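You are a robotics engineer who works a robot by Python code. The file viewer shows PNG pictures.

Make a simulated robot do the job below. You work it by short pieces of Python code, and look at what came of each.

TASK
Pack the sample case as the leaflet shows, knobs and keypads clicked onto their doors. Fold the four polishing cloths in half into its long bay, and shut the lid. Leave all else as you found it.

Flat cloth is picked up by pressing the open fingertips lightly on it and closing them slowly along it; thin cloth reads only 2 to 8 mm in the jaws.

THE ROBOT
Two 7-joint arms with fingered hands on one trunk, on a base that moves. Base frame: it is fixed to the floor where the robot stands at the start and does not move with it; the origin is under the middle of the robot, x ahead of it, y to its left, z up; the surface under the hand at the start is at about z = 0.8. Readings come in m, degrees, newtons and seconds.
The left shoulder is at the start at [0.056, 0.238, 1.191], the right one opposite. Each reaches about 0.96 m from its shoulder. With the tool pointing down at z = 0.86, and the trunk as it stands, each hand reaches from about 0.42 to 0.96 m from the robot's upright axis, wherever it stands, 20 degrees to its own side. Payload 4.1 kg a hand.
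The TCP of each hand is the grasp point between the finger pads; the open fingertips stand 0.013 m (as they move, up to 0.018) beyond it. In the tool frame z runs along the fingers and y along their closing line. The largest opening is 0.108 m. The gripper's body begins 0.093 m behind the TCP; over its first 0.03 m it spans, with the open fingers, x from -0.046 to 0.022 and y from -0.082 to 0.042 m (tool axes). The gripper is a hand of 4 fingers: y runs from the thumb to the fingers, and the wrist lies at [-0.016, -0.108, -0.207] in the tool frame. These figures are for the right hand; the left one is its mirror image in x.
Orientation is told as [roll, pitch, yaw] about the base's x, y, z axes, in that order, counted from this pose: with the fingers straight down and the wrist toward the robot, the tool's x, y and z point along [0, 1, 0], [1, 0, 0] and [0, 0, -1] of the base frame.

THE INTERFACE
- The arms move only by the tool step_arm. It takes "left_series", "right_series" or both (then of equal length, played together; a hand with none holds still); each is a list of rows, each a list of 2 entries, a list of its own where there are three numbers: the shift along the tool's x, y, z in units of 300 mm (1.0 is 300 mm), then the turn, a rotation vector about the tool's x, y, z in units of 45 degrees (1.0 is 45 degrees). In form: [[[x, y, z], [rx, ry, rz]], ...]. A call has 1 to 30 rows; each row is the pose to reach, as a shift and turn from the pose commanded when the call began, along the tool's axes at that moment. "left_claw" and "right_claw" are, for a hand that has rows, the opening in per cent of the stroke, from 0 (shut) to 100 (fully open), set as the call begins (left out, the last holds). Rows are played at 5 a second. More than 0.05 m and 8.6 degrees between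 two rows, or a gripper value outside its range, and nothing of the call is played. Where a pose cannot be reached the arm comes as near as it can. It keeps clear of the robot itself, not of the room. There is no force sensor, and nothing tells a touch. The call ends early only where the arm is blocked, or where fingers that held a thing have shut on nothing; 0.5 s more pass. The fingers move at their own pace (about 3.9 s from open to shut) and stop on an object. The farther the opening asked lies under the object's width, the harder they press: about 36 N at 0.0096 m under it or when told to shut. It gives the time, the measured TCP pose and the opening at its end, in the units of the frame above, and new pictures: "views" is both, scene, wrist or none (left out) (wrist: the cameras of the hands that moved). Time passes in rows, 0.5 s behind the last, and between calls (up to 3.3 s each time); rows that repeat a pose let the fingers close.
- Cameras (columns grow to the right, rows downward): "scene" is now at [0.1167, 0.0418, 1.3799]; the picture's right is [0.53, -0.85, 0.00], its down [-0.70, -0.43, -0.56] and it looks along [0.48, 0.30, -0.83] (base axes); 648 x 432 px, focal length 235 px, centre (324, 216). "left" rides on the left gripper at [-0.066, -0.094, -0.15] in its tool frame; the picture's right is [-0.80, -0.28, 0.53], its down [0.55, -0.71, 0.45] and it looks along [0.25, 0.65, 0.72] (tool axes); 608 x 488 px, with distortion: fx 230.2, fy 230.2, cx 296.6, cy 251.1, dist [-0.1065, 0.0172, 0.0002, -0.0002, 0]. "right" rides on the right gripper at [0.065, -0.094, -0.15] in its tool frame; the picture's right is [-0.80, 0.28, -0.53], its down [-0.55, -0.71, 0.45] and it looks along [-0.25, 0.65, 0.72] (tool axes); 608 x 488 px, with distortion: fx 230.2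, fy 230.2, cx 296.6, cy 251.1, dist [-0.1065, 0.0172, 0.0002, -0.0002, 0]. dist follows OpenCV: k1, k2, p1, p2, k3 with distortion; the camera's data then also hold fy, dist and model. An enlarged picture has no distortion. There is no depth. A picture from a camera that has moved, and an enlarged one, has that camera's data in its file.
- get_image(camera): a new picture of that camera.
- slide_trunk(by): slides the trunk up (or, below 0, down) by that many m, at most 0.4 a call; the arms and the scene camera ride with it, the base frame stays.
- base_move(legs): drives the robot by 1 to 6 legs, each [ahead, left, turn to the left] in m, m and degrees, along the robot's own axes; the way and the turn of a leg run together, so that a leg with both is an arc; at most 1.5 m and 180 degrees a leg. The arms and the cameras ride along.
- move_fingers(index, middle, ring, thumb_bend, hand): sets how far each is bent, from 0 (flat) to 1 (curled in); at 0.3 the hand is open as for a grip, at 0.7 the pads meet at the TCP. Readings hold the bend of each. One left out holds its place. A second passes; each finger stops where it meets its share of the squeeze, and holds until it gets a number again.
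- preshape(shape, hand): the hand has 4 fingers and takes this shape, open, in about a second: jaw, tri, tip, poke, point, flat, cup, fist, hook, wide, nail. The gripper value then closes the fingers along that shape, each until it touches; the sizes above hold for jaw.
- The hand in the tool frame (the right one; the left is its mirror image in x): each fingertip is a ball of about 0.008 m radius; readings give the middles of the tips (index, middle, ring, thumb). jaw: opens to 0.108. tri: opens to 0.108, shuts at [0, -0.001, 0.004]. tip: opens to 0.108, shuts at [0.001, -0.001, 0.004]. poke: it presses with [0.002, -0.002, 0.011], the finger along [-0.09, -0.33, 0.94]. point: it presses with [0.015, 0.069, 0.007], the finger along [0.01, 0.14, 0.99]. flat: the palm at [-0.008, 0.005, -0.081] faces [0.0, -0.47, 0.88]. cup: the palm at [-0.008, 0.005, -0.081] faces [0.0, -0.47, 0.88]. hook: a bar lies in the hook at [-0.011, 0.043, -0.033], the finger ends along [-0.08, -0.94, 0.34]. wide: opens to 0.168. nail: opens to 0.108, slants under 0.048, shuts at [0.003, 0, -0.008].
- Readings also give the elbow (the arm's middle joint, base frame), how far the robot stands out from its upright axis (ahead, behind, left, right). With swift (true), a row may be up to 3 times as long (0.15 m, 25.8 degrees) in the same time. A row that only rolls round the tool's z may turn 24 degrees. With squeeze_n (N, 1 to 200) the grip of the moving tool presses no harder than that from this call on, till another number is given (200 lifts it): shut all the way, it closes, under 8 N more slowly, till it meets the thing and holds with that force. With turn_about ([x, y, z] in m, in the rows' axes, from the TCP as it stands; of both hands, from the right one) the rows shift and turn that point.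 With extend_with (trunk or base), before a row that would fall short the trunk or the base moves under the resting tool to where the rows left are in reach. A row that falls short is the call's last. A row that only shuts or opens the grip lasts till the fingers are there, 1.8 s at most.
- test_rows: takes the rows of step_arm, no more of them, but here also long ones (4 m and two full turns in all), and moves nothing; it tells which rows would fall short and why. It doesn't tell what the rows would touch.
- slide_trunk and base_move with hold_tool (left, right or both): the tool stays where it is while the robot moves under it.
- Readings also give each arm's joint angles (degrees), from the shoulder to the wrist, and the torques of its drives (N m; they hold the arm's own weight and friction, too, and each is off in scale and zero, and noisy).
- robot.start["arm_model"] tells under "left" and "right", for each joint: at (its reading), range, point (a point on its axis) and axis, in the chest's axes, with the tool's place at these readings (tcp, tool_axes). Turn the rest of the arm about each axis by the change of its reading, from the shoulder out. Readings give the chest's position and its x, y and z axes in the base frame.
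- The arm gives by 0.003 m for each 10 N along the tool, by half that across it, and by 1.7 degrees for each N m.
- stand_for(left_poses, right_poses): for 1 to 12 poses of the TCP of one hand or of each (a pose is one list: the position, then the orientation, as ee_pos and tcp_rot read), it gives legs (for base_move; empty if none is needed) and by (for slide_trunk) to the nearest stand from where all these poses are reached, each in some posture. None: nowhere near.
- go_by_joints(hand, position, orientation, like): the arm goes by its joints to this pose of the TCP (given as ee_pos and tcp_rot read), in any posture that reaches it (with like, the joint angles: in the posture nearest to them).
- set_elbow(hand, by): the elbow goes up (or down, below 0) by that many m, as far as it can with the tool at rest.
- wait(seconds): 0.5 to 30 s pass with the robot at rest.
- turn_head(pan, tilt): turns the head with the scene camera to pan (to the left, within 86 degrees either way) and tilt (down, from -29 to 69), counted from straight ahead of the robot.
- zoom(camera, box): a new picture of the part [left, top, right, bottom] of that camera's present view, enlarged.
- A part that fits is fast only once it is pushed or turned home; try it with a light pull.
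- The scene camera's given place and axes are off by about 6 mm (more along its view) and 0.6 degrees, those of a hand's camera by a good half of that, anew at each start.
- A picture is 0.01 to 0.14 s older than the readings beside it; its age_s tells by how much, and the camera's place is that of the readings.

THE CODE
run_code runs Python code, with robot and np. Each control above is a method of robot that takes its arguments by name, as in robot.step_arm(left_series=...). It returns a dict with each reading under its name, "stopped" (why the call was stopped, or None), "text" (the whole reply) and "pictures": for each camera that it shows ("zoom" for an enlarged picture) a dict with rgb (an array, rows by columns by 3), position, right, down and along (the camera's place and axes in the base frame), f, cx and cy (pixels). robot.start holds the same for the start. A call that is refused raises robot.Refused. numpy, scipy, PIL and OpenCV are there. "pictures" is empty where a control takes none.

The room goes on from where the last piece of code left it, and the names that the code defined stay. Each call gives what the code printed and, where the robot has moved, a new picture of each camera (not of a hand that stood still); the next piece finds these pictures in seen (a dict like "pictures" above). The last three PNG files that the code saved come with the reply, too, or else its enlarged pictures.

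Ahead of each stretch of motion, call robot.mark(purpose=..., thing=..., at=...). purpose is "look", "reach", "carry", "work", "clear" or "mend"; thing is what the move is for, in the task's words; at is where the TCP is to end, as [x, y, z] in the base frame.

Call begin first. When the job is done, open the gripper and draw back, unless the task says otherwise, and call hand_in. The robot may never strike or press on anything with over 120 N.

Request:
begin()

```text
The code runs in /workdir/runs/start0.
time: 0.0
left_ee_pos: [0.1988, 0.6392, 0.9538]
left_tcp_rot: [-0.1, 0.0, 0.0]
left_gripper_width: 0.1076
left_shape: jaw
left_bend: [0.3, 0.3, 0.3, 0.3]
left_fingertips: [[-0.009, 0.0613, 0.004], [0.0105, 0.0611, 0.0039], [0.028, 0.0621, -0.0009], [0.0069, -0.0605, 0.0024]]
left_joint angles: [-40.5, 40.3, 67.9, 131.2, 83.1, -89.1, -12.9]
left_joint torques: [-5.6, 16.02, 7.53, 3.83, -0.61, 0.88, 0.12]
left_elbow: [-0.156, 0.486, 0.988]
right_ee_pos: [0.5619, 0.0072, 1.0326]
right_tcp_rot: [-0.1, 0.1, 0.0]
right_gripper_width: 0.1079
right_shape: jaw
right_bend: [0.3, 0.3, 0.3, 0.3]
right_fingertips: [[0.0086, 0.0612, 0.0041], [-0.0098, 0.0624, 0.0037], [-0.0277, 0.0623, 0.0002], [-0.0063, -0.0611, 0.002]]
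right_joint angles: [99.0, 41.4, -79.2, 107.9, -113.5, 82.5, -89.8]
right_joint torques: [19.33, 8.31, 8.46, -1.44, 0.54, 0.18, -0.27]
right_elbow: [0.448, -0.337, 1.308]
trunk travel left (down, up): [-0.693, 0.247]
robot x, y, heading: [-0.0042, 0.0017, 0.1]
stands out: [0.64, 0.29, 0.7, 0.4]
chest position: [0.0024, 0.0021, 1.1857]
chest axes: [[1.0, 0.0, -0.0021], [0.0, 1.0, -0.0018], [0.0021, 0.0018, 1.0]]
head pan, tilt: [31.7, 55.5]
at 0 s; pictures: scene, right, left
```

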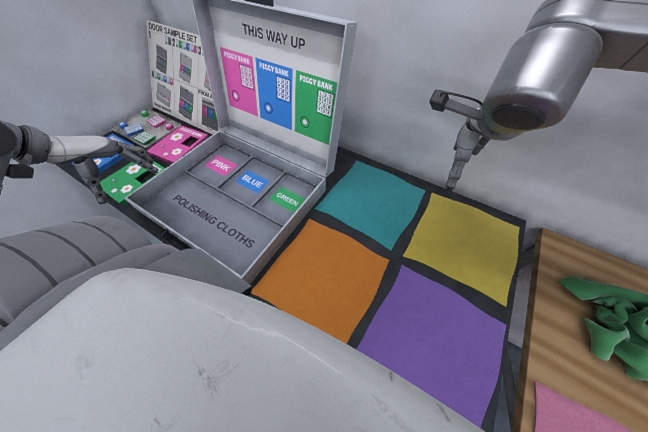

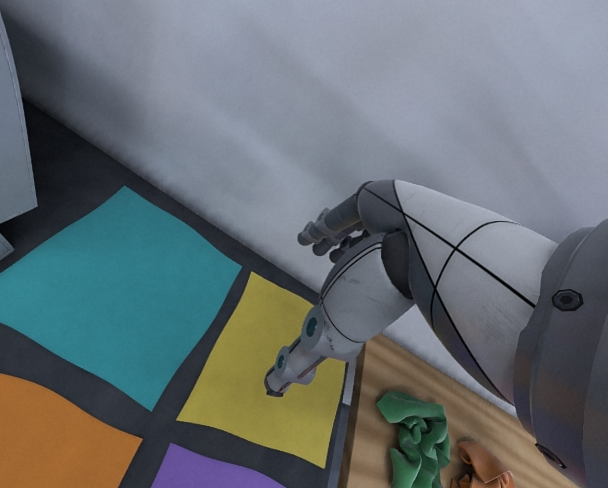

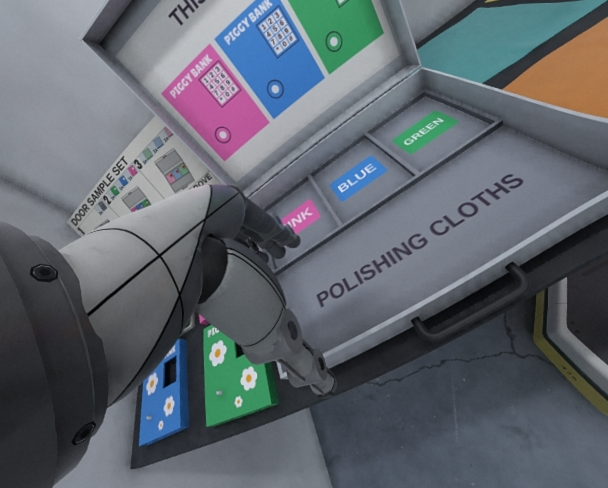

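```python
print(robot.start.keys())
print(robot.start['arm_model'])
from PIL import Image
def save(p,name):
    Image.fromarray(np.asarray(p['rgb']).astype(np.uint8)).save(name)
r=robot.zoom(camera='scene',box=[130,10,250,140]); z1=r['pictures']['zoom']; save(z1,'z1.png')
r=robot.zoom(camera='scene',box=[80,95,220,210]); z2=r['pictures']['zoom']; save(z2,'z2.png')
print({k:v for k,v in z2.items() if k!='rgb'}, z2['rgb'].shape)
r=robot.zoom(camera='left',box=[60,110,220,240]); z3=r['pictures']['zoom']; save(z3,'z3.png')
```

```text
dict_keys(['stopped', 'text', 'time', 'left_ee_pos', 'left_tcp_rot', 'left_gripper_width', 'left_shape', 'left_bend', 'left_fingertips', 'left_joint angles', 'left_joint torques', 'left_elbow', 'right_ee_pos', 'right_tcp_rot', 'right_gripper_width', 'right_shape', 'right_bend', 'right_fingertips', 'right_joint angles', 'right_joint torques', 'right_elbow', 'trunk travel left (down, up)', 'robot x, y, heading', 'stands out', 'chest position', 'chest axes', 'head pan, tilt', 'pictures', 'arm_model'])
{'left': {'at': [-40.52, 40.28, 67.86, 131.15, 83.08, -89.09, -12.92], 'range': [[-66.0, 170.0], [-23.0, 147.0], [-147.0, 147.0], [2.0, 144.0], [-164.0, 164.0], [-115.0, 115.0], [-172.0, 172.0]], 'point': [[0.0675, 0.1636, 0.0007], [0.0534, 0.2356, 0.0058], [-0.0151, 0.3025, -0.0576], [-0.1585, 0.4839, -0.1967], [-0.0789, 0.538, -0.1429], [0.0859, 0.6514, -0.0219], [0.1191, 0.6515, -0.0657]], 'axis': [[0.0006, -0.9548, -0.2972], [0.7614, 0.1931, -0.6188], [0.5965, -0.5824, 0.5523], [0.6097, -0.1188, -0.7837], [-0.7856, -0.2223, -0.5774], [0.1784, -0.975, 0.1327], [-0.6048, -0.0022, 0.7964]], 'slides': [False, False, False, False, False, False, False], 'tcp': [0.1949, 0.6358, -0.2285], 'tool_axes': [[-0.0003, 1.0, 0.0026], [1.0, 0.0003, 0.0038], [0.0038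, 0.0026, -1.0]]}, 'right': {'at': [99.0, 41.44, -79.24, 107.86, -113.55, 82.48, -89.77], 'range': [[-66.0, 170.0], [-23.0, 147.0], [-147.0, 147.0], [2.0, 144.0], [-164.0, 164.0], [-115.0, 115.0], [-172.0, 172.0]], 'point': [[0.0676, -0.1678, 0.0001], [0.089, -0.234, 0.0241], [0.1924, -0.2742, 0.0538], [0.4452, -0.3389, 0.1224], [0.4838, -0.2357, 0.1189], [0.4488, -0.0133, 0.0562], [0.482, -0.0131, 0.0124]], 'axis': [[-0.0006, -0.9559, 0.2938], [0.1584, -0.2902, -0.9438], [0.9, -0.3507, 0.2588], [-0.2314, 0.1189, 0.9656], [0.0755, 0.9917, -0.104], [-0.7967, -0.0028, -0.6043], [0.6043, 0.0024, -0.7967]], 'slides': [False, False, False, False, False, False, False], 'tcp': [0.5577, 0.0035, -0.1504], 'tool_axes': [[-0.0005, 1.0, 0.0026], [1.0, 0.0004, 0.0032], [0.0031, 0.0026, -1.0]]}}
{'position': array([0.1167, 0.0418, 1.3799]), 'right': array([ 5.253e-01, -8.509e-01,  4.000e-04]), 'down': array([-0.7022, -0.4338, -0.5645]), 'along': array([ 0.4806,  0.2962, -0.8254]), 'f': 882.7, 'cx': 977.6, 'cy': 454.5, 'age_s': 0.077} (432, 648, 3)
at 0 s; pictures: z1.png, z2.png, z3.png
```

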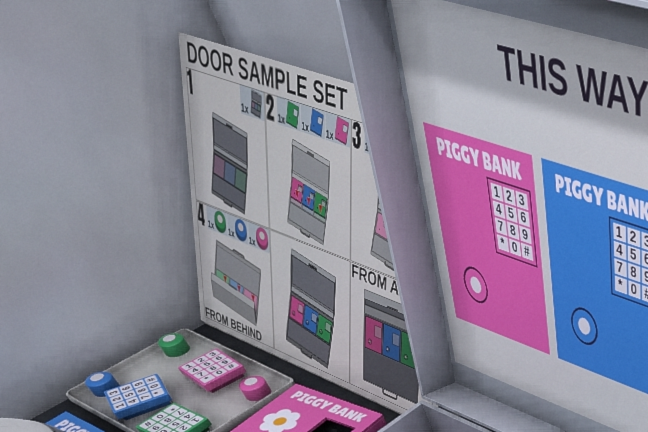

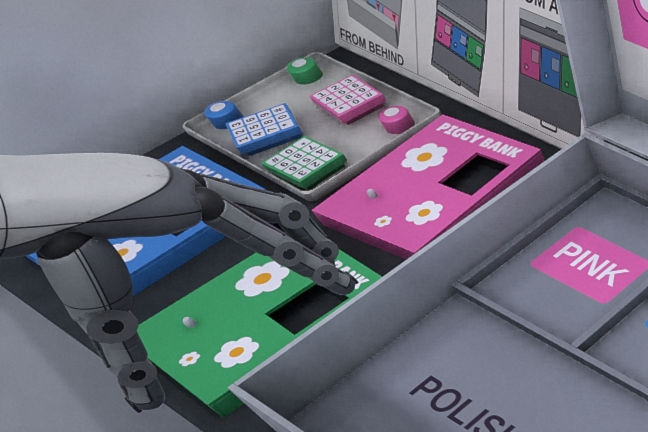

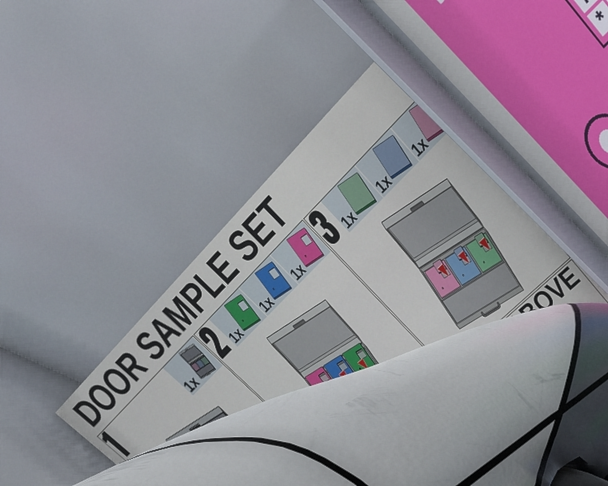

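```python
r=robot.zoom(camera='scene',box=[140,20,225,78]); save(r['pictures']['zoom'],'z1.png')
r=robot.zoom(camera='scene',box=[145,70,230,135]); save(r['pictures']['zoom'],'z2.png')
r=robot.zoom(camera='left',box=[125,125,215,200]); save(r['pictures']['zoom'],'z3.png')
```

```text
at 0 s; pictures: z1.png, z2.png, z3.png
```

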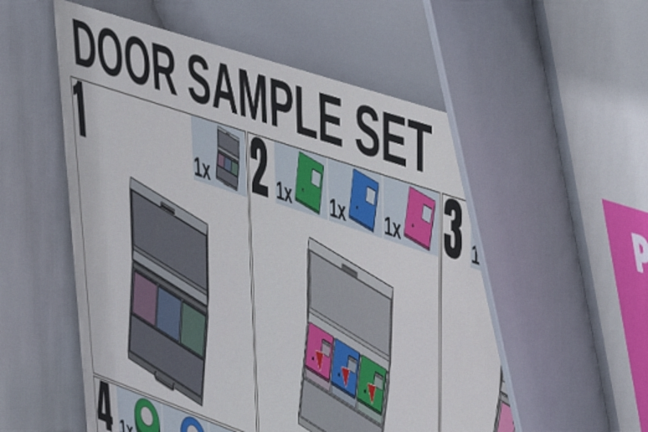

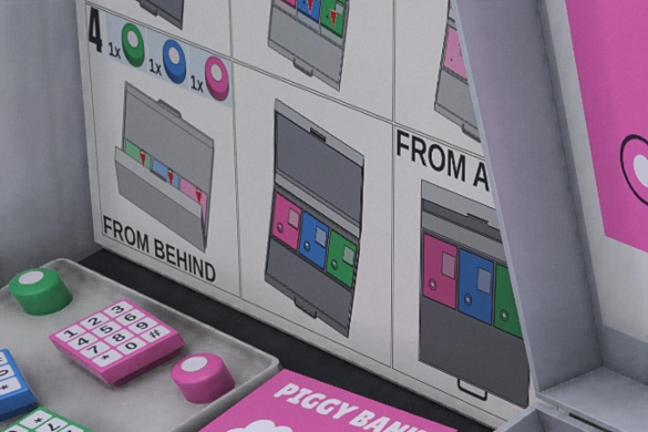

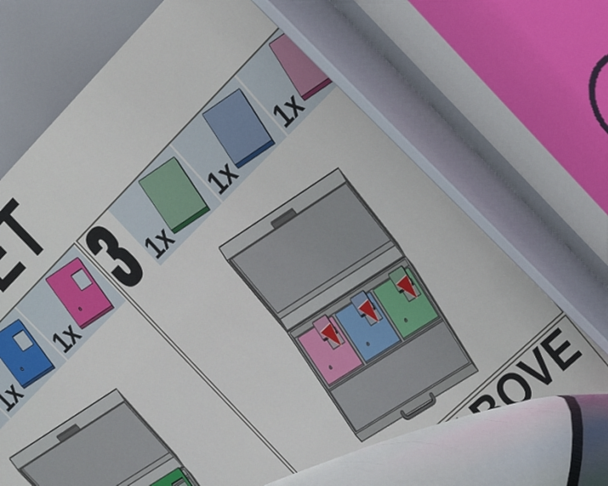

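```python
import cv2, json
from scipy.spatial.transform import Rotation as Rot
np.set_printoptions(precision=4,suppress=True,linewidth=160)
def ray(p,u,v):
    if 'dist' in p and p['dist'] is not None:
        K=np.array([[p['f'],0,p['cx']],[0,p.get('fy',p['f']),p['cy']],[0,0,1]])
        xy=cv2.undistortPointsIter(np.array([[[u,v]]],float),K,np.array(p['dist'],float),None,None,(3,100,1e-9))[0,0]
    else: xy=[(u-p['cx'])/p['f'],(v-p['cy'])/p['f']]
    d=np.array(p['right'])*xy[0]+np.array(p['down'])*xy[1]+np.array(p['along'])
    return np.array(p['position'],float),d/np.linalg.norm(d)
def onz(p,u,v,z):
    o,d=ray(p,u,v); return o+d*(z-o[2])/d[2]
def proj(p,P):
    P=np.asarray(P,float); q=P-np.array(p['position'])
    zc=q@np.array(p['along']); x=q@np.array(p['right'])/zc; y=q@np.array(p['down'])/zc
    if 'dist' in p and p['dist'] is not None:
        k1,k2,p1,p2,k3=p['dist']; r2=x*x+y*y; s=1+k1*r2+k2*r2*r2+k3*r2**3
        x,y=x*s+2*p1*x*y+p2*(r2+2*x*x), y*s+p1*(r2+2*y*y)+2*p2*x*y
    u=p['cx']+p['f']*x; v=p['cy']+p.get('fy',p['f'])*y
    u=np.where(zc>0.01,u,-1e4)
    return np.stack([u,v],-1)
def tri(*obs):
    A=np.zeros((3,3)); b=np.zeros(3); L=[]
    for p,u,v in obs:
        o,d=ray(p,u,v); M=np.eye(3)-np.outer(d,d); A+=M; b+=M@o; L.append((o,M))
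    X=np.linalg.solve(A,b); return X,[round(float(np.linalg.norm(M@(X-o))),4) for o,M in L]
def ortho(ps,x0,x1,y0,y1,z,res,grid=0.05,name=None):
    # image up = +x, image left = +y
    H=int(round((x1-x0)/res)); W=int(round((y1-y0)/res))
    X,Y=np.meshgrid(x1-np.arange(H)*res,y1-np.arange(W)*res,indexing='ij')
    P=np.stack([X,Y,np.full_like(X,z)],-1); out=np.zeros((H,W,3),np.uint8)
    if isinstance(ps,dict): ps=[ps]
    for p in ps:
        uv=proj(p,P).astype(np.float32); im=np.asarray(p['rgb']).astype(np.uint8); h,w=im.shape[:2]
        m=(uv[...,0]>=1)&(uv[...,0]<w-1)&(uv[...,1]>=1)&(uv[...,1]<h-1)
        o=cv2.remap(im,uv[...,0].copy(),uv[...,1].copy(),cv2.INTER_CUBIC); out[m]=o[m]
    raw=out.copy()
    if grid:
        ov=out.copy()
        for gx in np.arange(np.ceil(x0/grid)*grid,x1,grid):
            r=int(round((x1-gx)/res)); cv2.line(ov,(0,r),(W,r),(255,255,0),1); cv2.putText(out,'%.2f'%gx,(2,r-2),0,0.4,(255,0,0),1);cv2.putText(ov,'%.2f'%gx,(2,r-2),0,0.4,(255,0,0),1)
        for gy in np.arange(np.ceil(y0/grid)*grid,y1,grid):
            c=int(round((y1-gy)/res)); cv2.line(ov,(c,0),(c,H),(255,255,0),1); cv2.putText(out,'%.2f'%gy,(c+2,12),0,0.4,(255,0,0),1);cv2.putText(ov,'%.2f'%gy,(c+2,12),0,0.4,(255,0,0),1)
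        out=cv2.addWeighted(out,0.7,ov,0.3,0)
    if name: Image.fromarray(out).save(name)
    return raw
def zm(cam,box,name=None):
    p=robot.zoom(camera=cam,box=[int(b) for b in box])['pictures']['zoom']
    if name: save(p,name)
    return p
S0=robot.start['pictures']
print({k:v for k,v in S0['left'].items() if k!='rgb'})
tiles=[zm('scene',[x,y,x+162,y+108]) for x in range(40,500,140) for y in range(80,330,80)]
ortho([S0['scene']]+tiles,0.0,0.75,-0.35,1.05,0.8,0.00125,name='o1.png');
ortho([S0['left']],0.0,0.75,-0.35,1.05,0.8,0.00125,name='o2.png');
ortho([S0['right']],0.0,0.75,-0.35,1.05,0.8,0.00125,name='o3.png');
```

```text
{'position': array([0.1064, 0.5745, 1.1045]), 'right': array([-0.2821, -0.7992, -0.5308]), 'down': array([-0.7068,  0.5473, -0.4482]), 'along': array([ 0.6487,  0.2488, -0.7193]), 'f': 230.2, 'cx': 296.6, 'cy': 251.1, 'fy': 230.2, 'dist': array([-0.1065,  0.0172,  0.0002, -0.0002,  0.    ]), 'model': 'radial', 'age_s': 0.09}
at 0 s; pictures: o1.png, o2.png, o3.png
```

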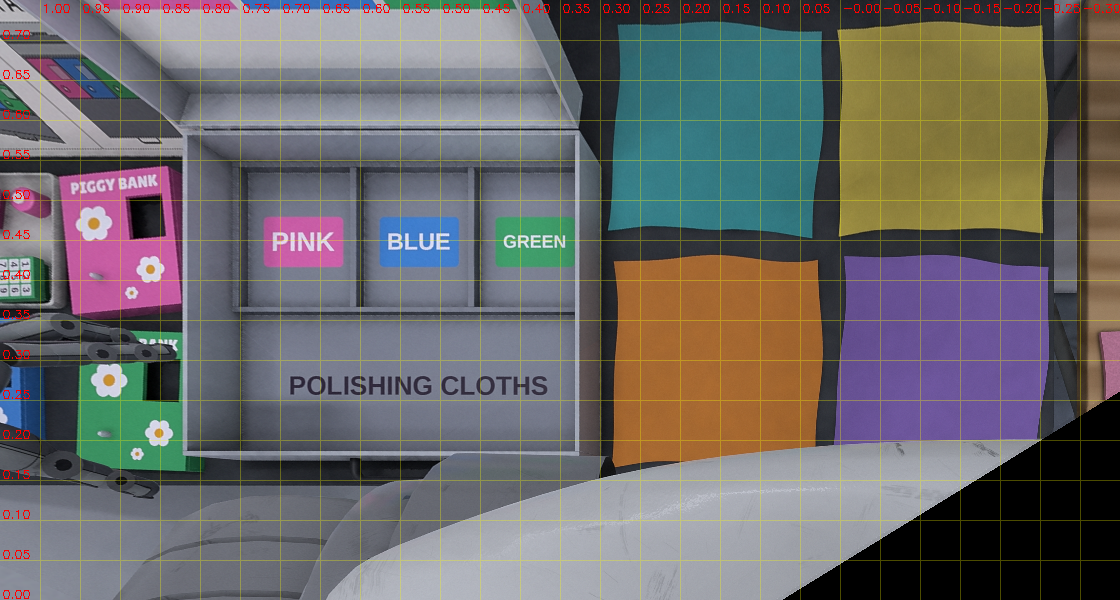

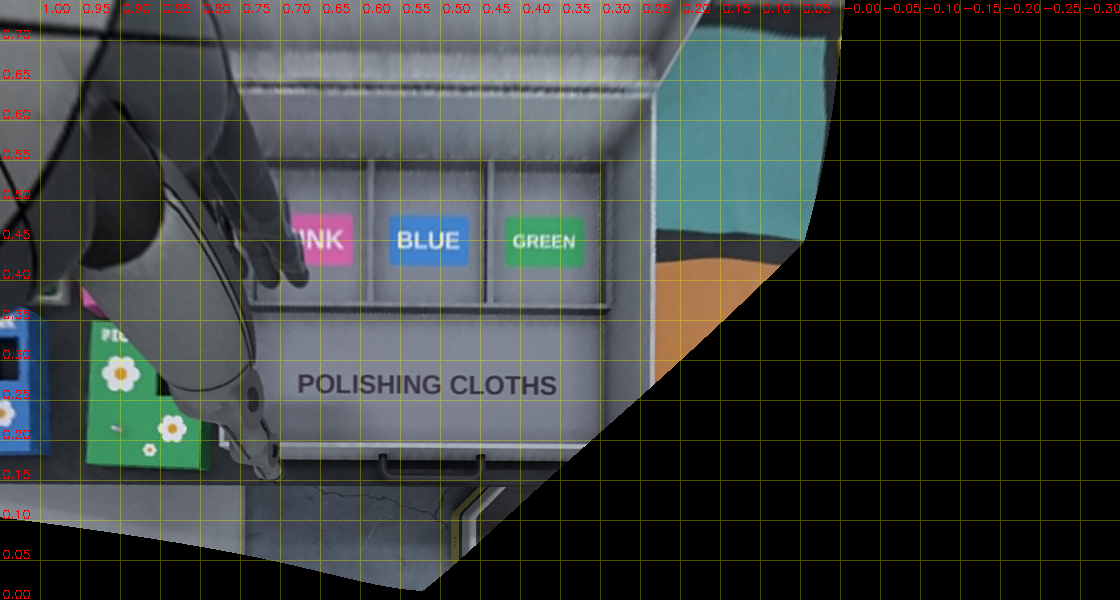

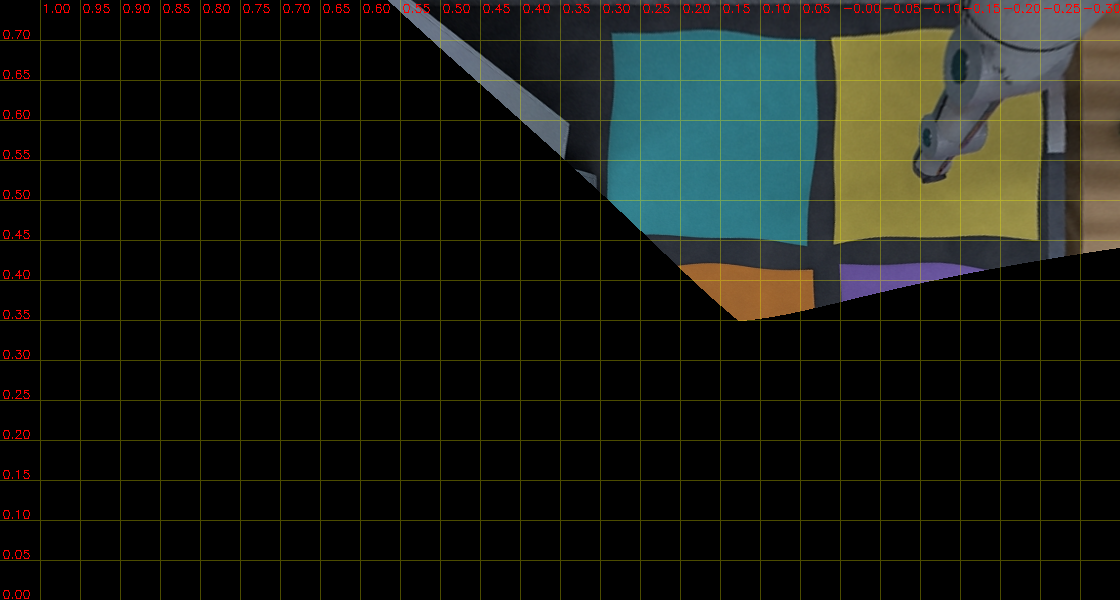

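```python
print('table corner',onz(S0['left'],132,467,0.8))
print('wall foot',onz(S0['left'],310,408,0.0),onz(S0['left'],333,485,0.0))
a=zm('scene',[0,0,324,216],'z1.png')
b=zm('left',[90,290,330,485],'z2.png')
c=zm('scene',[120,110,345,290],'z3.png')
```

```text
table corner [0.1515 1.173  0.8   ]
wall foot [0.2342 1.1841 0.    ] [-0.0681  1.1841  0.    ]
at 0 s; pictures: z1.png, z2.png, z3.png
```

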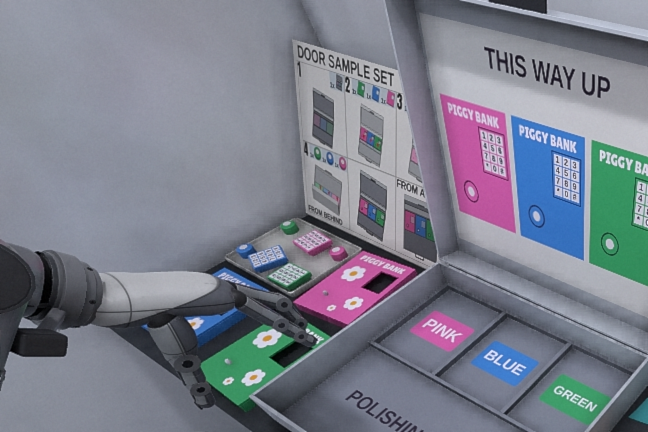

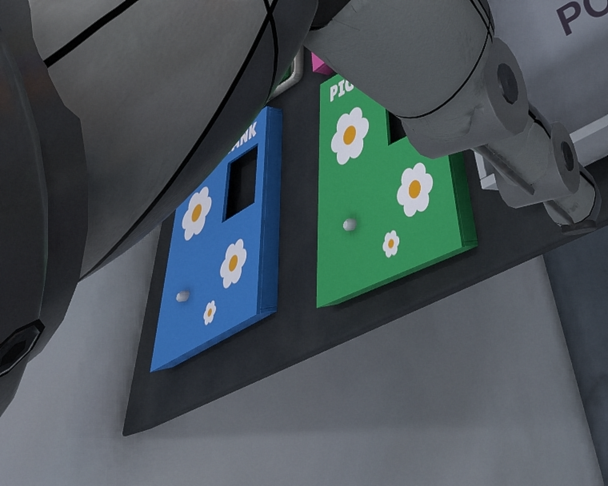

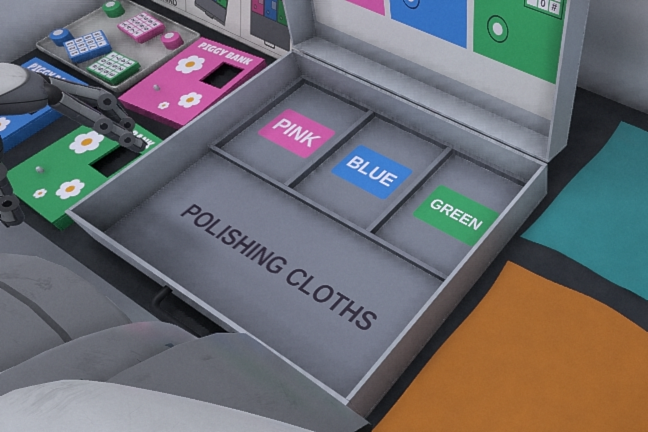

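```python
g_s=zm('scene',[90,150,180,210],'z1.png')
p_s=zm('scene',[140,118,212,166],'z2.png')
t_s=zm('scene',[108,103,189,157],'z3.png')
```

```text
at 0 s; pictures: z1.png, z2.png, z3.png
```

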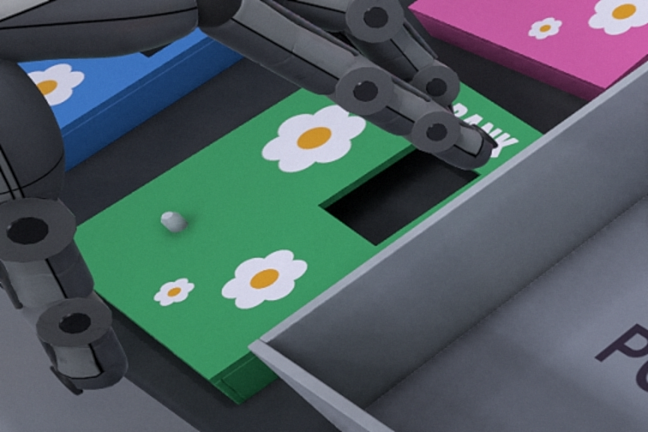

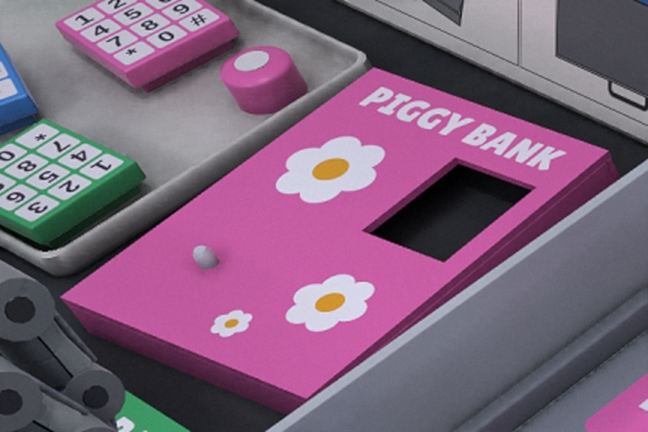

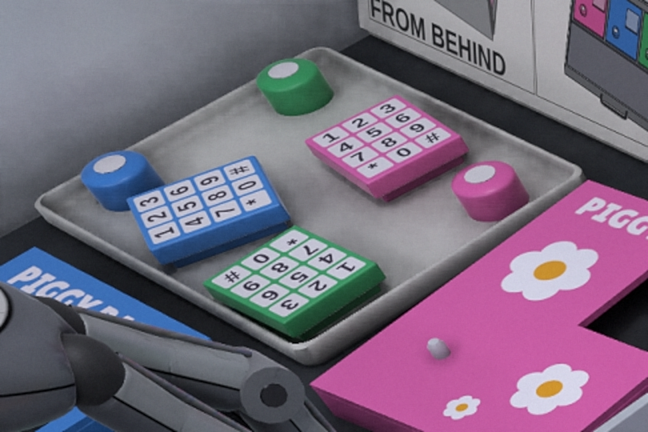

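```python
print('green flower big',tri((g_s,313,138),(b,349,135)))
print('green flower mid',tri((g_s,264,279),(b,415,189)))
print('green flower small',tri((g_s,174,292),(b,391,243)))
print('green corner top',tri((g_s,212,377),(b,463,247)))
print('green corner bottom',tri((g_s,240,405),(b,478,244)))
print('green peg top',tri((g_s,169,217),(b,347,225)))
for z in (0.818,0.822):
    print('z',z)
    P={k:onz(p_s,*v,z) for k,v in dict(nl=(61,297),fl=(374,68),fr=(608,150),nr=(307,397),wnl=(363,232),wfl=(456,157),wfr=(537,188),wnr=(444,262),peg=(207,261)).items()}
    for k,v in P.items(): print(k,v)
    n=np.linalg.norm
    print('L',n(P['nl']-P['fl']),n(P['nr']-P['fr']),'W',n(P['nl']-P['nr']),n(P['fl']-P['fr']),'win',n(P['wnl']-P['wfl']),n(P['wnl']-P['wnr']))
L=S0['left']
cl=zm('left',[380,40,608,230],'z1.png')
cl2=zm('left',[240,130,440,300],'z2.png')
cl3=zm('left',[270,220,560,400],'z3.png')
```

```text
green flower big (array([0.2664, 0.869 , 0.8291]), [0.0008, 0.0008])
green flower mid (array([0.2037, 0.8087, 0.8301]), [0.0005, 0.0005])
green flower small (array([0.1794, 0.8326, 0.8316]), [0.0001, 0.0001])
green corner top (array([0.1604, 0.7788, 0.8293]), [0.0009, 0.0009])
green corner bottom (array([0.1604, 0.7801, 0.811 ]), [0.0004, 0.0004])
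green peg top (array([0.2021, 0.867 , 0.8366]), [0.0008, 0.0008])
z 0.818
nl [0.3506 0.9297 0.818 ]
fl [0.5161 0.946  0.818 ]
fr [0.5298 0.8157 0.818 ]
nr [0.3641 0.7992 0.818 ]
wnl [0.44   0.8601 0.818 ]
wfl [0.493  0.8665 0.818 ]
wfr [0.4967 0.8217 0.818 ]
wnr [0.4448 0.8173 0.818 ]
peg [0.395  0.8989 0.818 ]
L 0.16636575242617233 0.16651435984136828 W 0.1311279754040559 0.13100371529229654 win 0.0533014091818674 0.04314739526965564
z 0.822
nl [0.3489 0.9233 0.822 ]
fl [0.5133 0.9396 0.822 ]
fr [0.5269 0.8102 0.822 ]
nr [0.3624 0.7938 0.822 ]
wnl [0.4377 0.8543 0.822 ]
wfl [0.4903 0.8606 0.822 ]
wfr [0.494  0.8161 0.822 ]
wnr [0.4424 0.8117 0.822 ]
peg [0.393  0.8928 0.822 ]
L 0.16518144381306554 0.1653289933360017 W 0.1301945141091348 0.13007113856837918 win 0.05292197220602196 0.04284024171728233
at 0 s; pictures: z1.png, z2.png, z3.png
```

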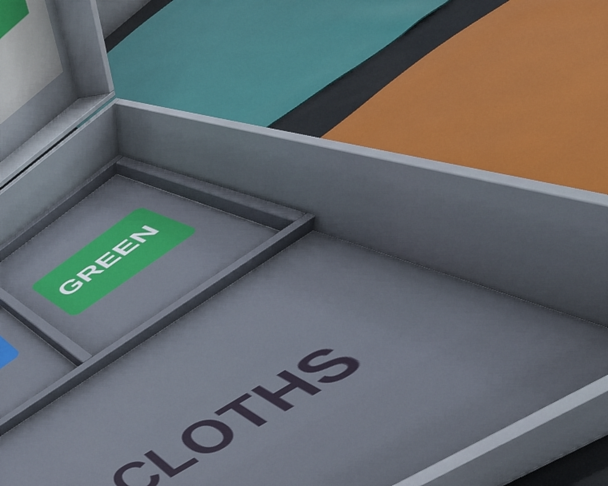

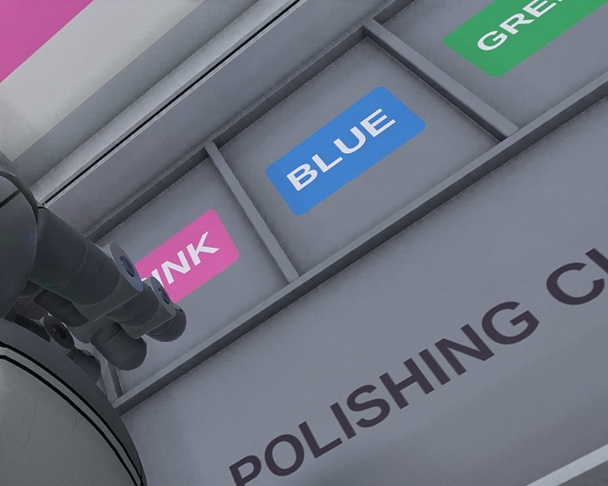

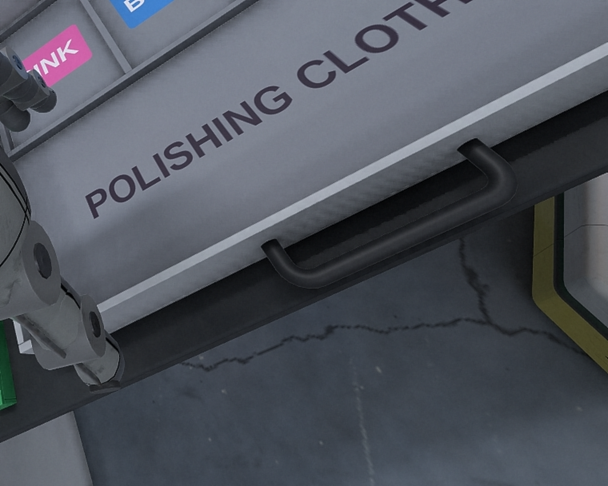

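```python
tl=[zm('scene',[x,y,x+108,y+72]) for x in (60,130) for y in (90,145)]
ortho([S0['scene']]+tl+[t_s],0.12,0.60,0.72,1.22,0.825,0.0006,name='o1.png');
print('case far right rim',tri((c,547,162),(cl,116,101)))
print('div/wall right',tri((c,445,279),(cl,314,217)))
print('div b/g near',tri((c,368,229),(cl2,512,134)))
print('div p/b near',tri((c,289,187),(cl2,293,280)))
print('div b/g far',tri((c,450,149),(cl2,368,20)))
print('div p/b far',tri((c,373,111),(cl2,210,146)))
print('P',tri((c,181,214),(cl3,96,218)))
print('teal nl',onz(S0['scene'],314,208,0.805),onz(S0['left'],485,87,0.805))
AM=robot.start['arm_model']
def skew(a): return np.array([[0,-a[2],a[1]],[a[2],0,-a[0]],[-a[1],a[0],0]])
def rotv(a,t):
    K=skew(a); return np.eye(3)+np.sin(t)*K+(1-np.cos(t))*K@K
MD={}
for h in ('left','right'):
    m=AM[h]; ax=np.array(m['axis']); ax/=np.linalg.norm(ax,axis=1)[:,None]
    MD[h]=dict(at=np.array(m['at']),rng=np.array(m['range']),pt=np.array(m['point']),ax=ax,tcp=np.array(m['tcp']),R=Rot.from_matrix(np.array(m['tool_axes']).T).as_matrix())
def fk(h,q):
    m=MD[h]; R=np.eye(3); t=np.zeros(3); P=[];A=[]
    for i in range(7):
        P.append(R@m['pt'][i]+t); A.append(R@m['ax'][i])
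        Ri=rotv(m['ax'][i],np.radians(q[i]-m['at'][i])); ti=m['pt'][i]-Ri@m['pt'][i]
        t=R@ti+t; R=R@Ri
    return R@m['tcp']+t,R@m['R'],np.array(P),np.array(A)
R0=np.array([[0,1,0],[1,0,0],[0,0,-1.]]).T
def rpy2R(r): return Rot.from_euler('xyz',r,degrees=True).as_matrix()@R0
def R2rpy(R): return Rot.from_matrix(R@R0.T).as_euler('xyz',degrees=True)
for h in MD:
    p,R,P,A=fk(h,np.zeros(7)); print(h,'zero pose',p,'\n',P,'\n',A)
```

```text
case far right rim (array([0.5375, 0.2965, 0.8575]), [0.005, 0.005])
div/wall right (array([0.3433, 0.3148, 0.8308]), [0.0046, 0.0046])
div b/g near (array([0.3586, 0.4474, 0.8186]), [0.0027, 0.0027])
div p/b near (array([0.3606, 0.5877, 0.8145]), [0.0002, 0.0002])
div b/g far (array([0.5239, 0.4446, 0.819 ]), [0.0014, 0.0014])
div p/b far (array([0.5268, 0.587 , 0.8164]), [0.003, 0.003])
P (array([0.2541, 0.6711, 0.8133]), [0.002, 0.002])
teal nl [0.4605 0.2894 0.805 ] [0.4446 0.2423 0.805 ]
left zero pose [ 0.0311  0.2879 -0.9426] 
 [[ 0.0675  0.1636  0.0007]
 [ 0.0675  0.2371  0.0009]
 [ 0.0677  0.2374 -0.114 ]
 [ 0.0998  0.2378 -0.3819]
 [ 0.0684  0.2381 -0.4876]
 [ 0.0688  0.3036 -0.712 ]
 [ 0.0689  0.3037 -0.767 ]] 
 [[ 0.0006 -0.9548 -0.2972]
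 [ 1.      0.      0.002 ]
 [-0.0021 -0.0019  1.    ]
 [-0.     -1.     -0.0018]
 [-0.0021 -0.0018  1.    ]
 [-0.0001 -1.     -0.0018]
 [-0.002  -0.0017  1.    ]]
right zero pose [ 0.0313 -0.2887 -0.9435] 
 [[ 0.0676 -0.1678  0.0001]
 [ 0.0677 -0.2414 -0.    ]
 [ 0.0679 -0.2411 -0.1149]
 [ 0.0999 -0.2407 -0.3828]
 [ 0.0686 -0.2404 -0.4884]
 [ 0.069  -0.3052 -0.713 ]
 [ 0.069  -0.3052 -0.768 ]] 
 [[-0.0006 -0.9559  0.2938]
 [-1.     -0.     -0.0021]
 [ 0.002   0.0018 -1.    ]
 [ 0.0001 -1.     -0.0018]
 [ 0.0021  0.0017 -1.    ]
 [ 0.     -1.     -0.0017]
 [ 0.0021  0.0017 -1.    ]]
at 0 s; pictures: o1.png
```

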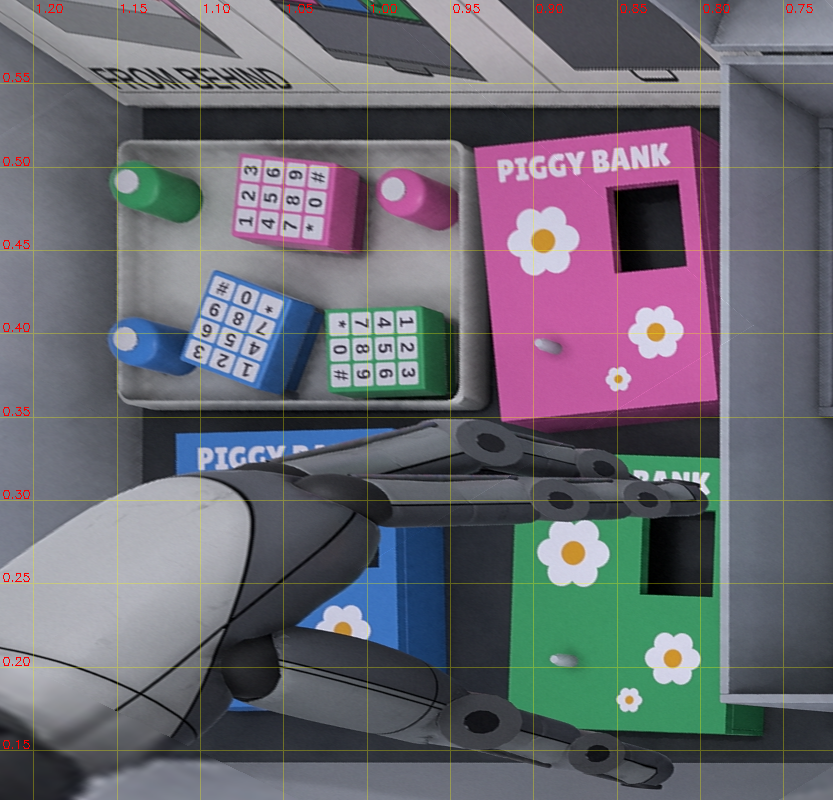

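```python
lid=zm('scene',[255,0,420,190],'z1.png')
def ony(p,u,v,y):
    o,d=ray(p,u,v); return o+d*(y-o[1])/d[1]
def onx(p,u,v,x):
    o,d=ray(p,u,v); return o+d*(x-o[0])/d[0]
for uv in [(326,177),(333,171),(348,23),(357,23)]: print(uv,ony(S0['scene'],*uv,0.298))
print('leaflet top',onx(S0['scene'],146,20,0.54))
print('back wall foot',onz(S0['scene'],400,171,0.805),onz(S0['scene'],524,221,0.805))
def jac(h,q):
    p,R,P,A=fk(h,q); J=np.zeros((6,7)); J[:3]=np.cross(A,p-P).T; J[3:]=A.T
    return p,R,P,J
def ik(h,q0,p_t,R_t,it=60,bias=None,k=0.0):
    q=np.array(q0,float); rng=MD[h]['rng']
    for i in range(it):
        p,R,P,J=jac(h,q); e=np.r_[p_t-p,0.3*Rot.from_matrix(R_t@R.T).as_rotvec()]; J=J.copy(); J[3:]*=0.3
        n=np.linalg.norm(e)
        if n<2e-4 and (bias is None or i>25): break
        if n>0.08: e*=0.08/n
        Ji=J.T@np.linalg.inv(J@J.T+1e-4*np.eye(6)); dq=Ji@e
        if bias is not None and i<25: dq+=(np.eye(7)-Ji@J)@(k*np.radians(bias-q))
        q=np.clip(q+np.degrees(dq),rng[:,0]+2,rng[:,1]-2)
    p,R,P,J=jac(h,q)
    return q,np.linalg.norm(p_t-p)+0.3*np.linalg.norm(Rot.from_matrix(R_t@R.T).as_rotvec())
def chest(x,y,hd,z): return np.array([x,y,z]),Rot.from_euler('z',hd,degrees=True).as_matrix()
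def spheres(h,q,C):
    p,R,P,A=fk(h,q); s=-1 if h=='left' else 1; S=[]
    for t in (0.4,0.7,1): S.append((P[1]+(P[3]-P[1])*t,0.062))
    for t in (0.25,0.5,0.75): S.append((P[3]+(P[5]-P[3])*t,0.057))
    S+= [(P[5],0.052),(P[6],0.045),(p+R@np.array([-0.016*s,-0.075,-0.16]),0.04),(p+R@np.array([-0.014*s,-0.03,-0.11]),0.04),(p+R@np.array([0.065*s,-0.094,-0.15]),0.028)]
    return np.array([C[0]+C[1]@a for a,r in S]),np.array([r for a,r in S])
def clear(h,q,C):
    X,r=spheres(h,q,C)
    wall=(1.184-X[:,1]-r).min()
    lx=0.54+0.12*(X[:,2]-0.86)
    d=np.sqrt(np.maximum(lx-X[:,0],0)**2+np.maximum(np.maximum(0.298-X[:,1],X[:,1]-0.765),0)**2+np.maximum(X[:,2]-1.23,0)**2)-r
    Xc=(X-C[0])@C[1]; body=(np.sqrt(np.maximum(np.abs(Xc[3:,0]-0.03)-0.03,0)**2+np.maximum(np.abs(Xc[3:,1])-0.06,0)**2)-0.12-r[3:]).min()
    return wall,d.min(),(X[:,2]-r-0.87).min(),body
rs=np.random.RandomState(0)
def sols(h,C,p,rpy,n=25):
    pt=C[1].T@(np.array(p)-C[0]); Rt=C[1].T@rpy2R(rpy); out=[]
    for i in range(n):
        rg=MD[h]['rng']; q0=rg[:,0]+(rg[:,1]-rg[:,0])*(0.15+0.7*rs.rand(7))
        q,e=ik(h,q0,pt,Rt)
        if e<1e-3: out.append(q)
    return out
import time; t0=time.time()
poses={'gdoor':([0.2,0.812,0.83],0),'bdoor':([0.21,1.0,0.83],0),'gbay':([0.40,0.34,0.835],0),'pk_pick':([0.48,1.05,0.82],-5),'pk_pick85':([0.48,1.05,0.82],85),'pk_pl':([0.47,0.62,0.84],-90),'bk_pick':([0.40,1.075,0.82],68),'bk_pl':([0.47,0.48,0.84],-90),'gk_pick':([0.39,0.995,0.82],1),'gk_pl':([0.47,0.34,0.84],90),'gknob':([0.48,1.11,0.82],20)}
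C=chest(-0.2,0.55,0,1.30)
for k,(p,yw) in poses.items():
    ss=sols('left',C,p,[0,0,yw]); ss=[(min(clear('left',q,C)),q) for q in ss]; ss.sort(key=lambda a:-a[0])
    print(k,len(ss))
    for m,q in ss[:3]: print('   ',q.round(0),np.round(clear('left',q,C),3))
print(time.time()-t0)
```

```text
(326, 177) [0.5437 0.298  0.8605]
(333, 171) [0.5861 0.298  0.8498]
(348, 23) [0.62  0.298 1.216]
(357, 23) [0.6604 0.298  1.206 ]
leaflet top [0.54   0.8667 1.1551]
back wall foot [0.7459 0.1252 0.805 ] [ 0.7436 -0.2585  0.805 ]
gdoor 15
    [ -6.  50. -46. 132.  -5. -70.  64.] [0.054 0.344 0.03  0.134]
    [-11.  42. -37. 132.  -4. -71.  52.] [0.093 0.344 0.03  0.134]
    [  60.   66. -130.  131.  -16.  -67.  130.] [0.033 0.344 0.03  0.134]
bdoor 17
    [ 40. -17.  86. 120.  -3. -99. -76.] [0.116 0.397 0.03  0.107]
    [-22.  55. -13. 123.  22. -49.  37.] [0.028 0.406 0.03  0.266]
    [ -21.   55.    4.  110. -133.   49. -170.] [0.024 0.406 0.03  0.266]
gbay 10
    [ 53.  -7. -75.  64.  11. -78.  86.] [0.384 0.14  0.035 0.155]
    [ 53.  -7. -75.  64.  11. -78.  86.] [0.384 0.14  0.035 0.155]
    [ 42. -15. -57.  60.  -7. -77.  72.] [0.397 0.14  0.035 0.113]
pk_pick 22
    [ 23.  48. -25.  75.  48. -47.   9.] [0.057 0.258 0.02  0.341]
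    [ 80.  21. 145.  55. -59. -48. -95.] [0.056 0.258 0.02  0.345]
    [ 24.  26.  10.  72.  30. -65. -16.] [0.056 0.258 0.02  0.284]
pk_pick85 20
    [ 34.  24. -13.  57.  -7. -88.  92.] [0.123 0.156 0.02  0.285]
    [ 35.  16.   3.  53. -22. -85.  85.] [0.123 0.156 0.02  0.269]
    [ 37.  11.  17.  51. -34. -81.  79.] [0.123 0.156 0.02  0.261]
pk_pl 17
    [  71.   32. -107.   53.  -25.   42.   85.] [0.232 0.024 0.04  0.326]
    [ 52.  25. -50.  45. -85.  65. 100.] [0.242 0.024 0.04  0.293]
    [  74.   32. -116.   55.  -13.   39.   80.] [0.238 0.024 0.04  0.329]
bk_pick 17
    [ 81.  -1. 145.  91. 146.  19. 128.] [0.091 0.208 0.02  0.27 ]
    [  52.   66.  -80.   76. -134.   65.  -71.] [0.033 0.208 0.02  0.369]
    [  68.   66. -120.   93.   43.  -57.  143.] [0.048 0.208 0.02  0.373]
bk_pl 15
    [ 58.  10. -51.  33. -90.  60. 104.] [0.344 0.025 0.04  0.262]
    [  73.   16. -108.   41.  -25.   41.   94.] [0.34  0.024 0.04  0.29 ]
    [ 64.  14. -78.  35. -61.  51. 102.] [0.34  0.024 0.04  0.276]
gk_pick 18
    [ 35.  -9.  58.  93.  -5. -80. -47.] [0.123 0.268 0.02  0.163]
    [  76.   68. -139.   87.  -32.  -18.  159.] [0.043 0.268 0.02  0.371]
    [  75.   68. -138.   87.  -32.  -18.  158.] [0.041 0.268 0.02  0.371]
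gk_pl 0
gknob 20
    [  60.   66. -112.   71.   26.  -17.  106.] [0.031 0.26  0.02  0.397]
    [ 45.  66. -82.  73.  37. -28.  77.] [0.024 0.26  0.02  0.39 ]
    [ 42.   8.  55.  62. -11. -61. -23.] [0.031 0.26  0.02  0.274]
1.5737102031707764
at 0 s; pictures: z1.png
```

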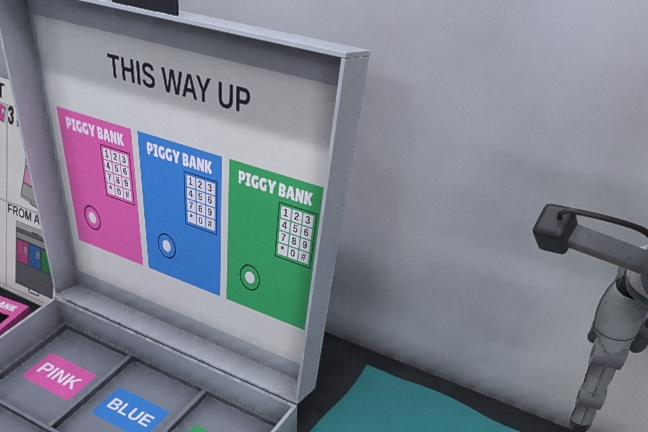

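```python
def margin(h,q):
    rg=MD[h]['rng']; return np.minimum(q-rg[:,0],rg[:,1]-q).min()
def best(h,C,p,rpy,seeds=None):
    pt=C[1].T@(np.array(p)-C[0]); Rt=C[1].T@rpy2R(rpy); b=None
    for q3 in (-60,-25,10,45):
        for q7 in (np.clip(rpy[2]-q3,-150,150),):
            q0=np.array([30,20,q3,80,0,-75,q7]); q,e=ik(h,q0,pt,Rt,it=50)
            if e<1e-3:
                c=clear(h,q,C); sc=min(margin(h,q)/200,c[0],c[1]+0.05,c[3])
                if b is None or sc>b[0]: b=(sc,q,c)
    return b
poses={'gdoor':([0.2,0.812,0.83],0),'bdoor':([0.21,1.0,0.83],0),'gbay':([0.40,0.34,0.835],0),'gbayup':([0.38,0.34,0.93],0),'gdoorup':([0.2,0.812,0.92],0),'pk_pick':([0.48,1.05,0.82],-5),'pk_pl':([0.47,0.62,0.84],-90),'bk_pick':([0.40,1.075,0.82],68),'bk_pl':([0.47,0.48,0.84],-90),'gk_pick':([0.39,0.995,0.82],1),'gk_pl':([0.47,0.34,0.84],90),'gknob':([0.48,1.11,0.82],20)}
res=[]
for x in (-0.2,-0.13,-0.06):
  for y in (0.3,0.38,0.46,0.54):
    for z in (1.25,1.33,1.41):
        C=chest(x,y,0,z); sc=[]
        for k,(p,yw) in poses.items():
            b=best('left',C,p,[0,0,yw]); sc.append(-1 if b is None else b[0])
        res.append((min(sc),x,y,z,np.round(sc,2)))
res.sort(key=lambda a:-a[0])
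for r in res[:10]: print(r)
C=chest(res[0][1],res[0][2],0,res[0][3])
for k,(p,yw) in poses.items():
    b=best('left',C,p,[0,0,yw]); print(k,b[1].round(0),np.round(b[2],3))
```

```text
(np.float64(0.024151747485429455), -0.06, 0.38, 1.41, array([0.16, 0.12, 0.04, 0.04, 0.1 , 0.06, 0.07, 0.09, 0.07, 0.12, 0.02, 0.03]))
(np.float64(0.02057851820514557), -0.2, 0.38, 1.25, array([0.07, 0.12, 0.13, 0.06, 0.02, 0.06, 0.07, 0.09, 0.07, 0.12, 0.03, 0.03]))
(np.float64(0.01990846033326301), -0.13, 0.38, 1.33, array([0.11, 0.12, 0.09, 0.07, 0.05, 0.06, 0.07, 0.09, 0.07, 0.12, 0.02, 0.03]))
(-1, -0.2, 0.3, 1.25, array([ 0.12,  0.12,  0.13,  0.06,  0.07, -1.  ,  0.07,  0.09,  0.07,  0.12,  0.02, -1.  ]))
(-1, -0.2, 0.3, 1.33, array([ 0.17,  0.12,  0.15,  0.11,  0.11, -1.  ,  0.07,  0.09,  0.07,  0.12,  0.05, -1.  ]))
(-1, -0.2, 0.3, 1.41, array([ 0.24,  0.12,  0.14,  0.14,  0.16, -1.  , -1.  , -1.  ,  0.07, -1.  , -1.  , -1.  ]))
(-1, -0.2, 0.38, 1.33, array([ 0.13,  0.12,  0.13,  0.11,  0.06, -1.  ,  0.07,  0.09,  0.07,  0.12, -1.  , -1.  ]))
(-1, -0.2, 0.38, 1.41, array([ 0.18,  0.12,  0.11,  0.12,  0.12, -1.  ,  0.07,  0.09,  0.07,  0.12, -1.  , -1.  ]))
(-1, -0.2, 0.46, 1.25, array([ 0.04,  0.12,  0.11,  0.06, -1.  ,  0.06,  0.07,  0.09,  0.07,  0.12, -1.  ,  0.03]))
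(-1, -0.2, 0.46, 1.33, array([ 0.1 ,  0.12,  0.11,  0.11,  0.03,  0.06,  0.07,  0.09,  0.07,  0.12, -1.  ,  0.03]))
gdoor [-34.  62. -34. 109. -30. -24.  87.] [0.185 0.344 0.03  0.177]
bdoor [-34.  65. -21.  86. -13.   4.  74.] [0.116 0.406 0.03  0.35 ]
gbay [ 16.  10. -68.  92. -18. -77.  76.] [0.472 0.14  0.035 0.04 ]
gbayup [ 17.  10. -68. 109. -16. -93.  71.] [0.47  0.172 0.118 0.038]
gdoorup [-42.  73. -27. 124. -23. -30.  85.] [0.157 0.355 0.12  0.177]
pk_pick [  41.   64. -113.   53.   63.   21.   46.] [0.057 0.258 0.02  0.402]
pk_pl [ 22.  40. -38.  88.  80. -65. -66.] [0.283 0.024 0.04  0.272]
bk_pick [ -0.  44. -13.  71.   7. -56.  83.] [0.092 0.208 0.02  0.303]
bk_pl [ 16.   4. -12.  87.  43. -89. -70.] [0.493 0.024 0.04  0.115]
gk_pick [  0.  69. -49.  78.  21.  -6.  56.] [0.123 0.268 0.02  0.368]
gk_pl [  40.  -12.  -62.   49.   14. -110.  153.] [0.559 0.028 0.04  0.117]
gknob [ 31.  63. -88.  47.  60.   2.  55.] [0.031 0.26  0.02  0.398]
at 0 s; pictures: none, as the robot has not moved
```

```python
ST=dict(robot.start)
def upd(r,show=True):
    for k,v in r.items():
        if k not in('pictures','text'): ST[k]=v
    if show:
        print('t',r.get('time'),'stopped',r.get('stopped'),'base',r.get('robot x, y, heading'),'out',r.get('stands out'),'chest',r.get('chest position'))
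        for h in('left','right'):
            if h+'_ee_pos' in r: print(' ',h,r[h+'_ee_pos'],r[h+'_tcp_rot'],'w',r[h+'_gripper_width'],'q',r[h+'_joint angles'],'elb',r[h+'_elbow'])
    return r
robot.mark(purpose='reach',thing='blue door',at=[0.06,1.02,1.11])
r=upd(robot.slide_trunk(by=0.16))
r=upd(robot.base_move(legs=[[-0.14,0.38,0]],hold_tool='right'))
print(r['text'])
```

```text
t 2.5 stopped None base [-0.0042, 0.0017, 0.1] out [0.64, 0.29, 0.7, 0.4] chest [0.003, 0.0026, 1.3447]
  left [0.1993, 0.64, 1.1131] [-0.1, 0.1, 0.0] w 0.1076 q [-40.5, 40.4, 67.9, 131.1, 83.2, -89.2, -12.9] elb [-0.156, 0.486, 1.148]
  right [0.5624, 0.0073, 1.1923] [-0.1, 0.1, 0.0] w 0.1079 q [99.2, 41.5, -79.4, 107.8, -113.3, 82.4, -89.8] elb [0.448, -0.337, 1.468]
t 11.4 stopped None base [-0.1373, 0.3728, -0.5] out [0.78, 0.29, 0.7, 0.62] chest [-0.1396, 0.3748, 1.345]
  left [0.0612, 1.0113, 1.114] [-0.1, 0.1, -0.4] w 0.1076 q [-40.5, 40.4, 67.9, 131.0, 83.2, -89.1, -12.9] elb [-0.295, 0.862, 1.148]
  right [0.5571, -0.004, 1.1927] [-0.1, 0.1, -0.4] w 0.1079 q [81.5, 78.5, -78.8, 84.9, -95.8, 53.1, -150.7] elb [0.155, -0.176, 1.434]
time: 11.4
left_ee_pos: [0.0612, 1.0113, 1.114]
left_tcp_rot: [-0.1, 0.1, -0.4]
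left_gripper_width: 0.1076
left_shape: jaw
left_bend: [0.3, 0.3, 0.3, 0.3]
left_fingertips: [[-0.009, 0.0613, 0.004], [0.0105, 0.0611, 0.0039], [0.028, 0.0621, -0.0009], [0.0069, -0.0605, 0.0024]]
left_joint angles: [-40.5, 40.4, 67.9, 131.0, 83.2, -89.1, -12.9]
left_joint torques: [-5.69, 14.94, 7.52, 4.27, -0.6, 0.87, 0.05]
left_elbow: [-0.295, 0.862, 1.148]
right_ee_pos: [0.5571, -0.004, 1.1927]
right_tcp_rot: [-0.1, 0.1, -0.4]
right_gripper_width: 0.1079
right_shape: jaw
right_bend: [0.3, 0.3, 0.3, 0.3]
right_fingertips: [[0.0086, 0.0612, 0.0041], [-0.0098, 0.0624, 0.0037], [-0.0277, 0.0623, 0.0002], [-0.0063, -0.0611, 0.002]]
right_joint angles: [81.5, 78.5, -78.8, 84.9, -95.8, 53.1, -150.7]
right_joint torques: [17.54, 10.61, 9.19, -0.6, 1.1, -0.5, -0.3]
right_elbow: [0.155, -0.176, 1.434]
trunk travel left (down, up): [-0.852, 0.088]
robot x, y, heading: [-0.1373, 0.3728, -0.5]
stands out: [0.78, 0.29, 0.7, 0.62]
chest position: [-0.1396, 0.3748, 1.345]
chest axes: [[1.0, -0.0071, -0.002], [0.0071, 1.0, -0.0004], [0.002, 0.0004, 1.0]]
head pan, tilt: [31.7, 55.5]
at 11 s; pictures: scene, right, left
```

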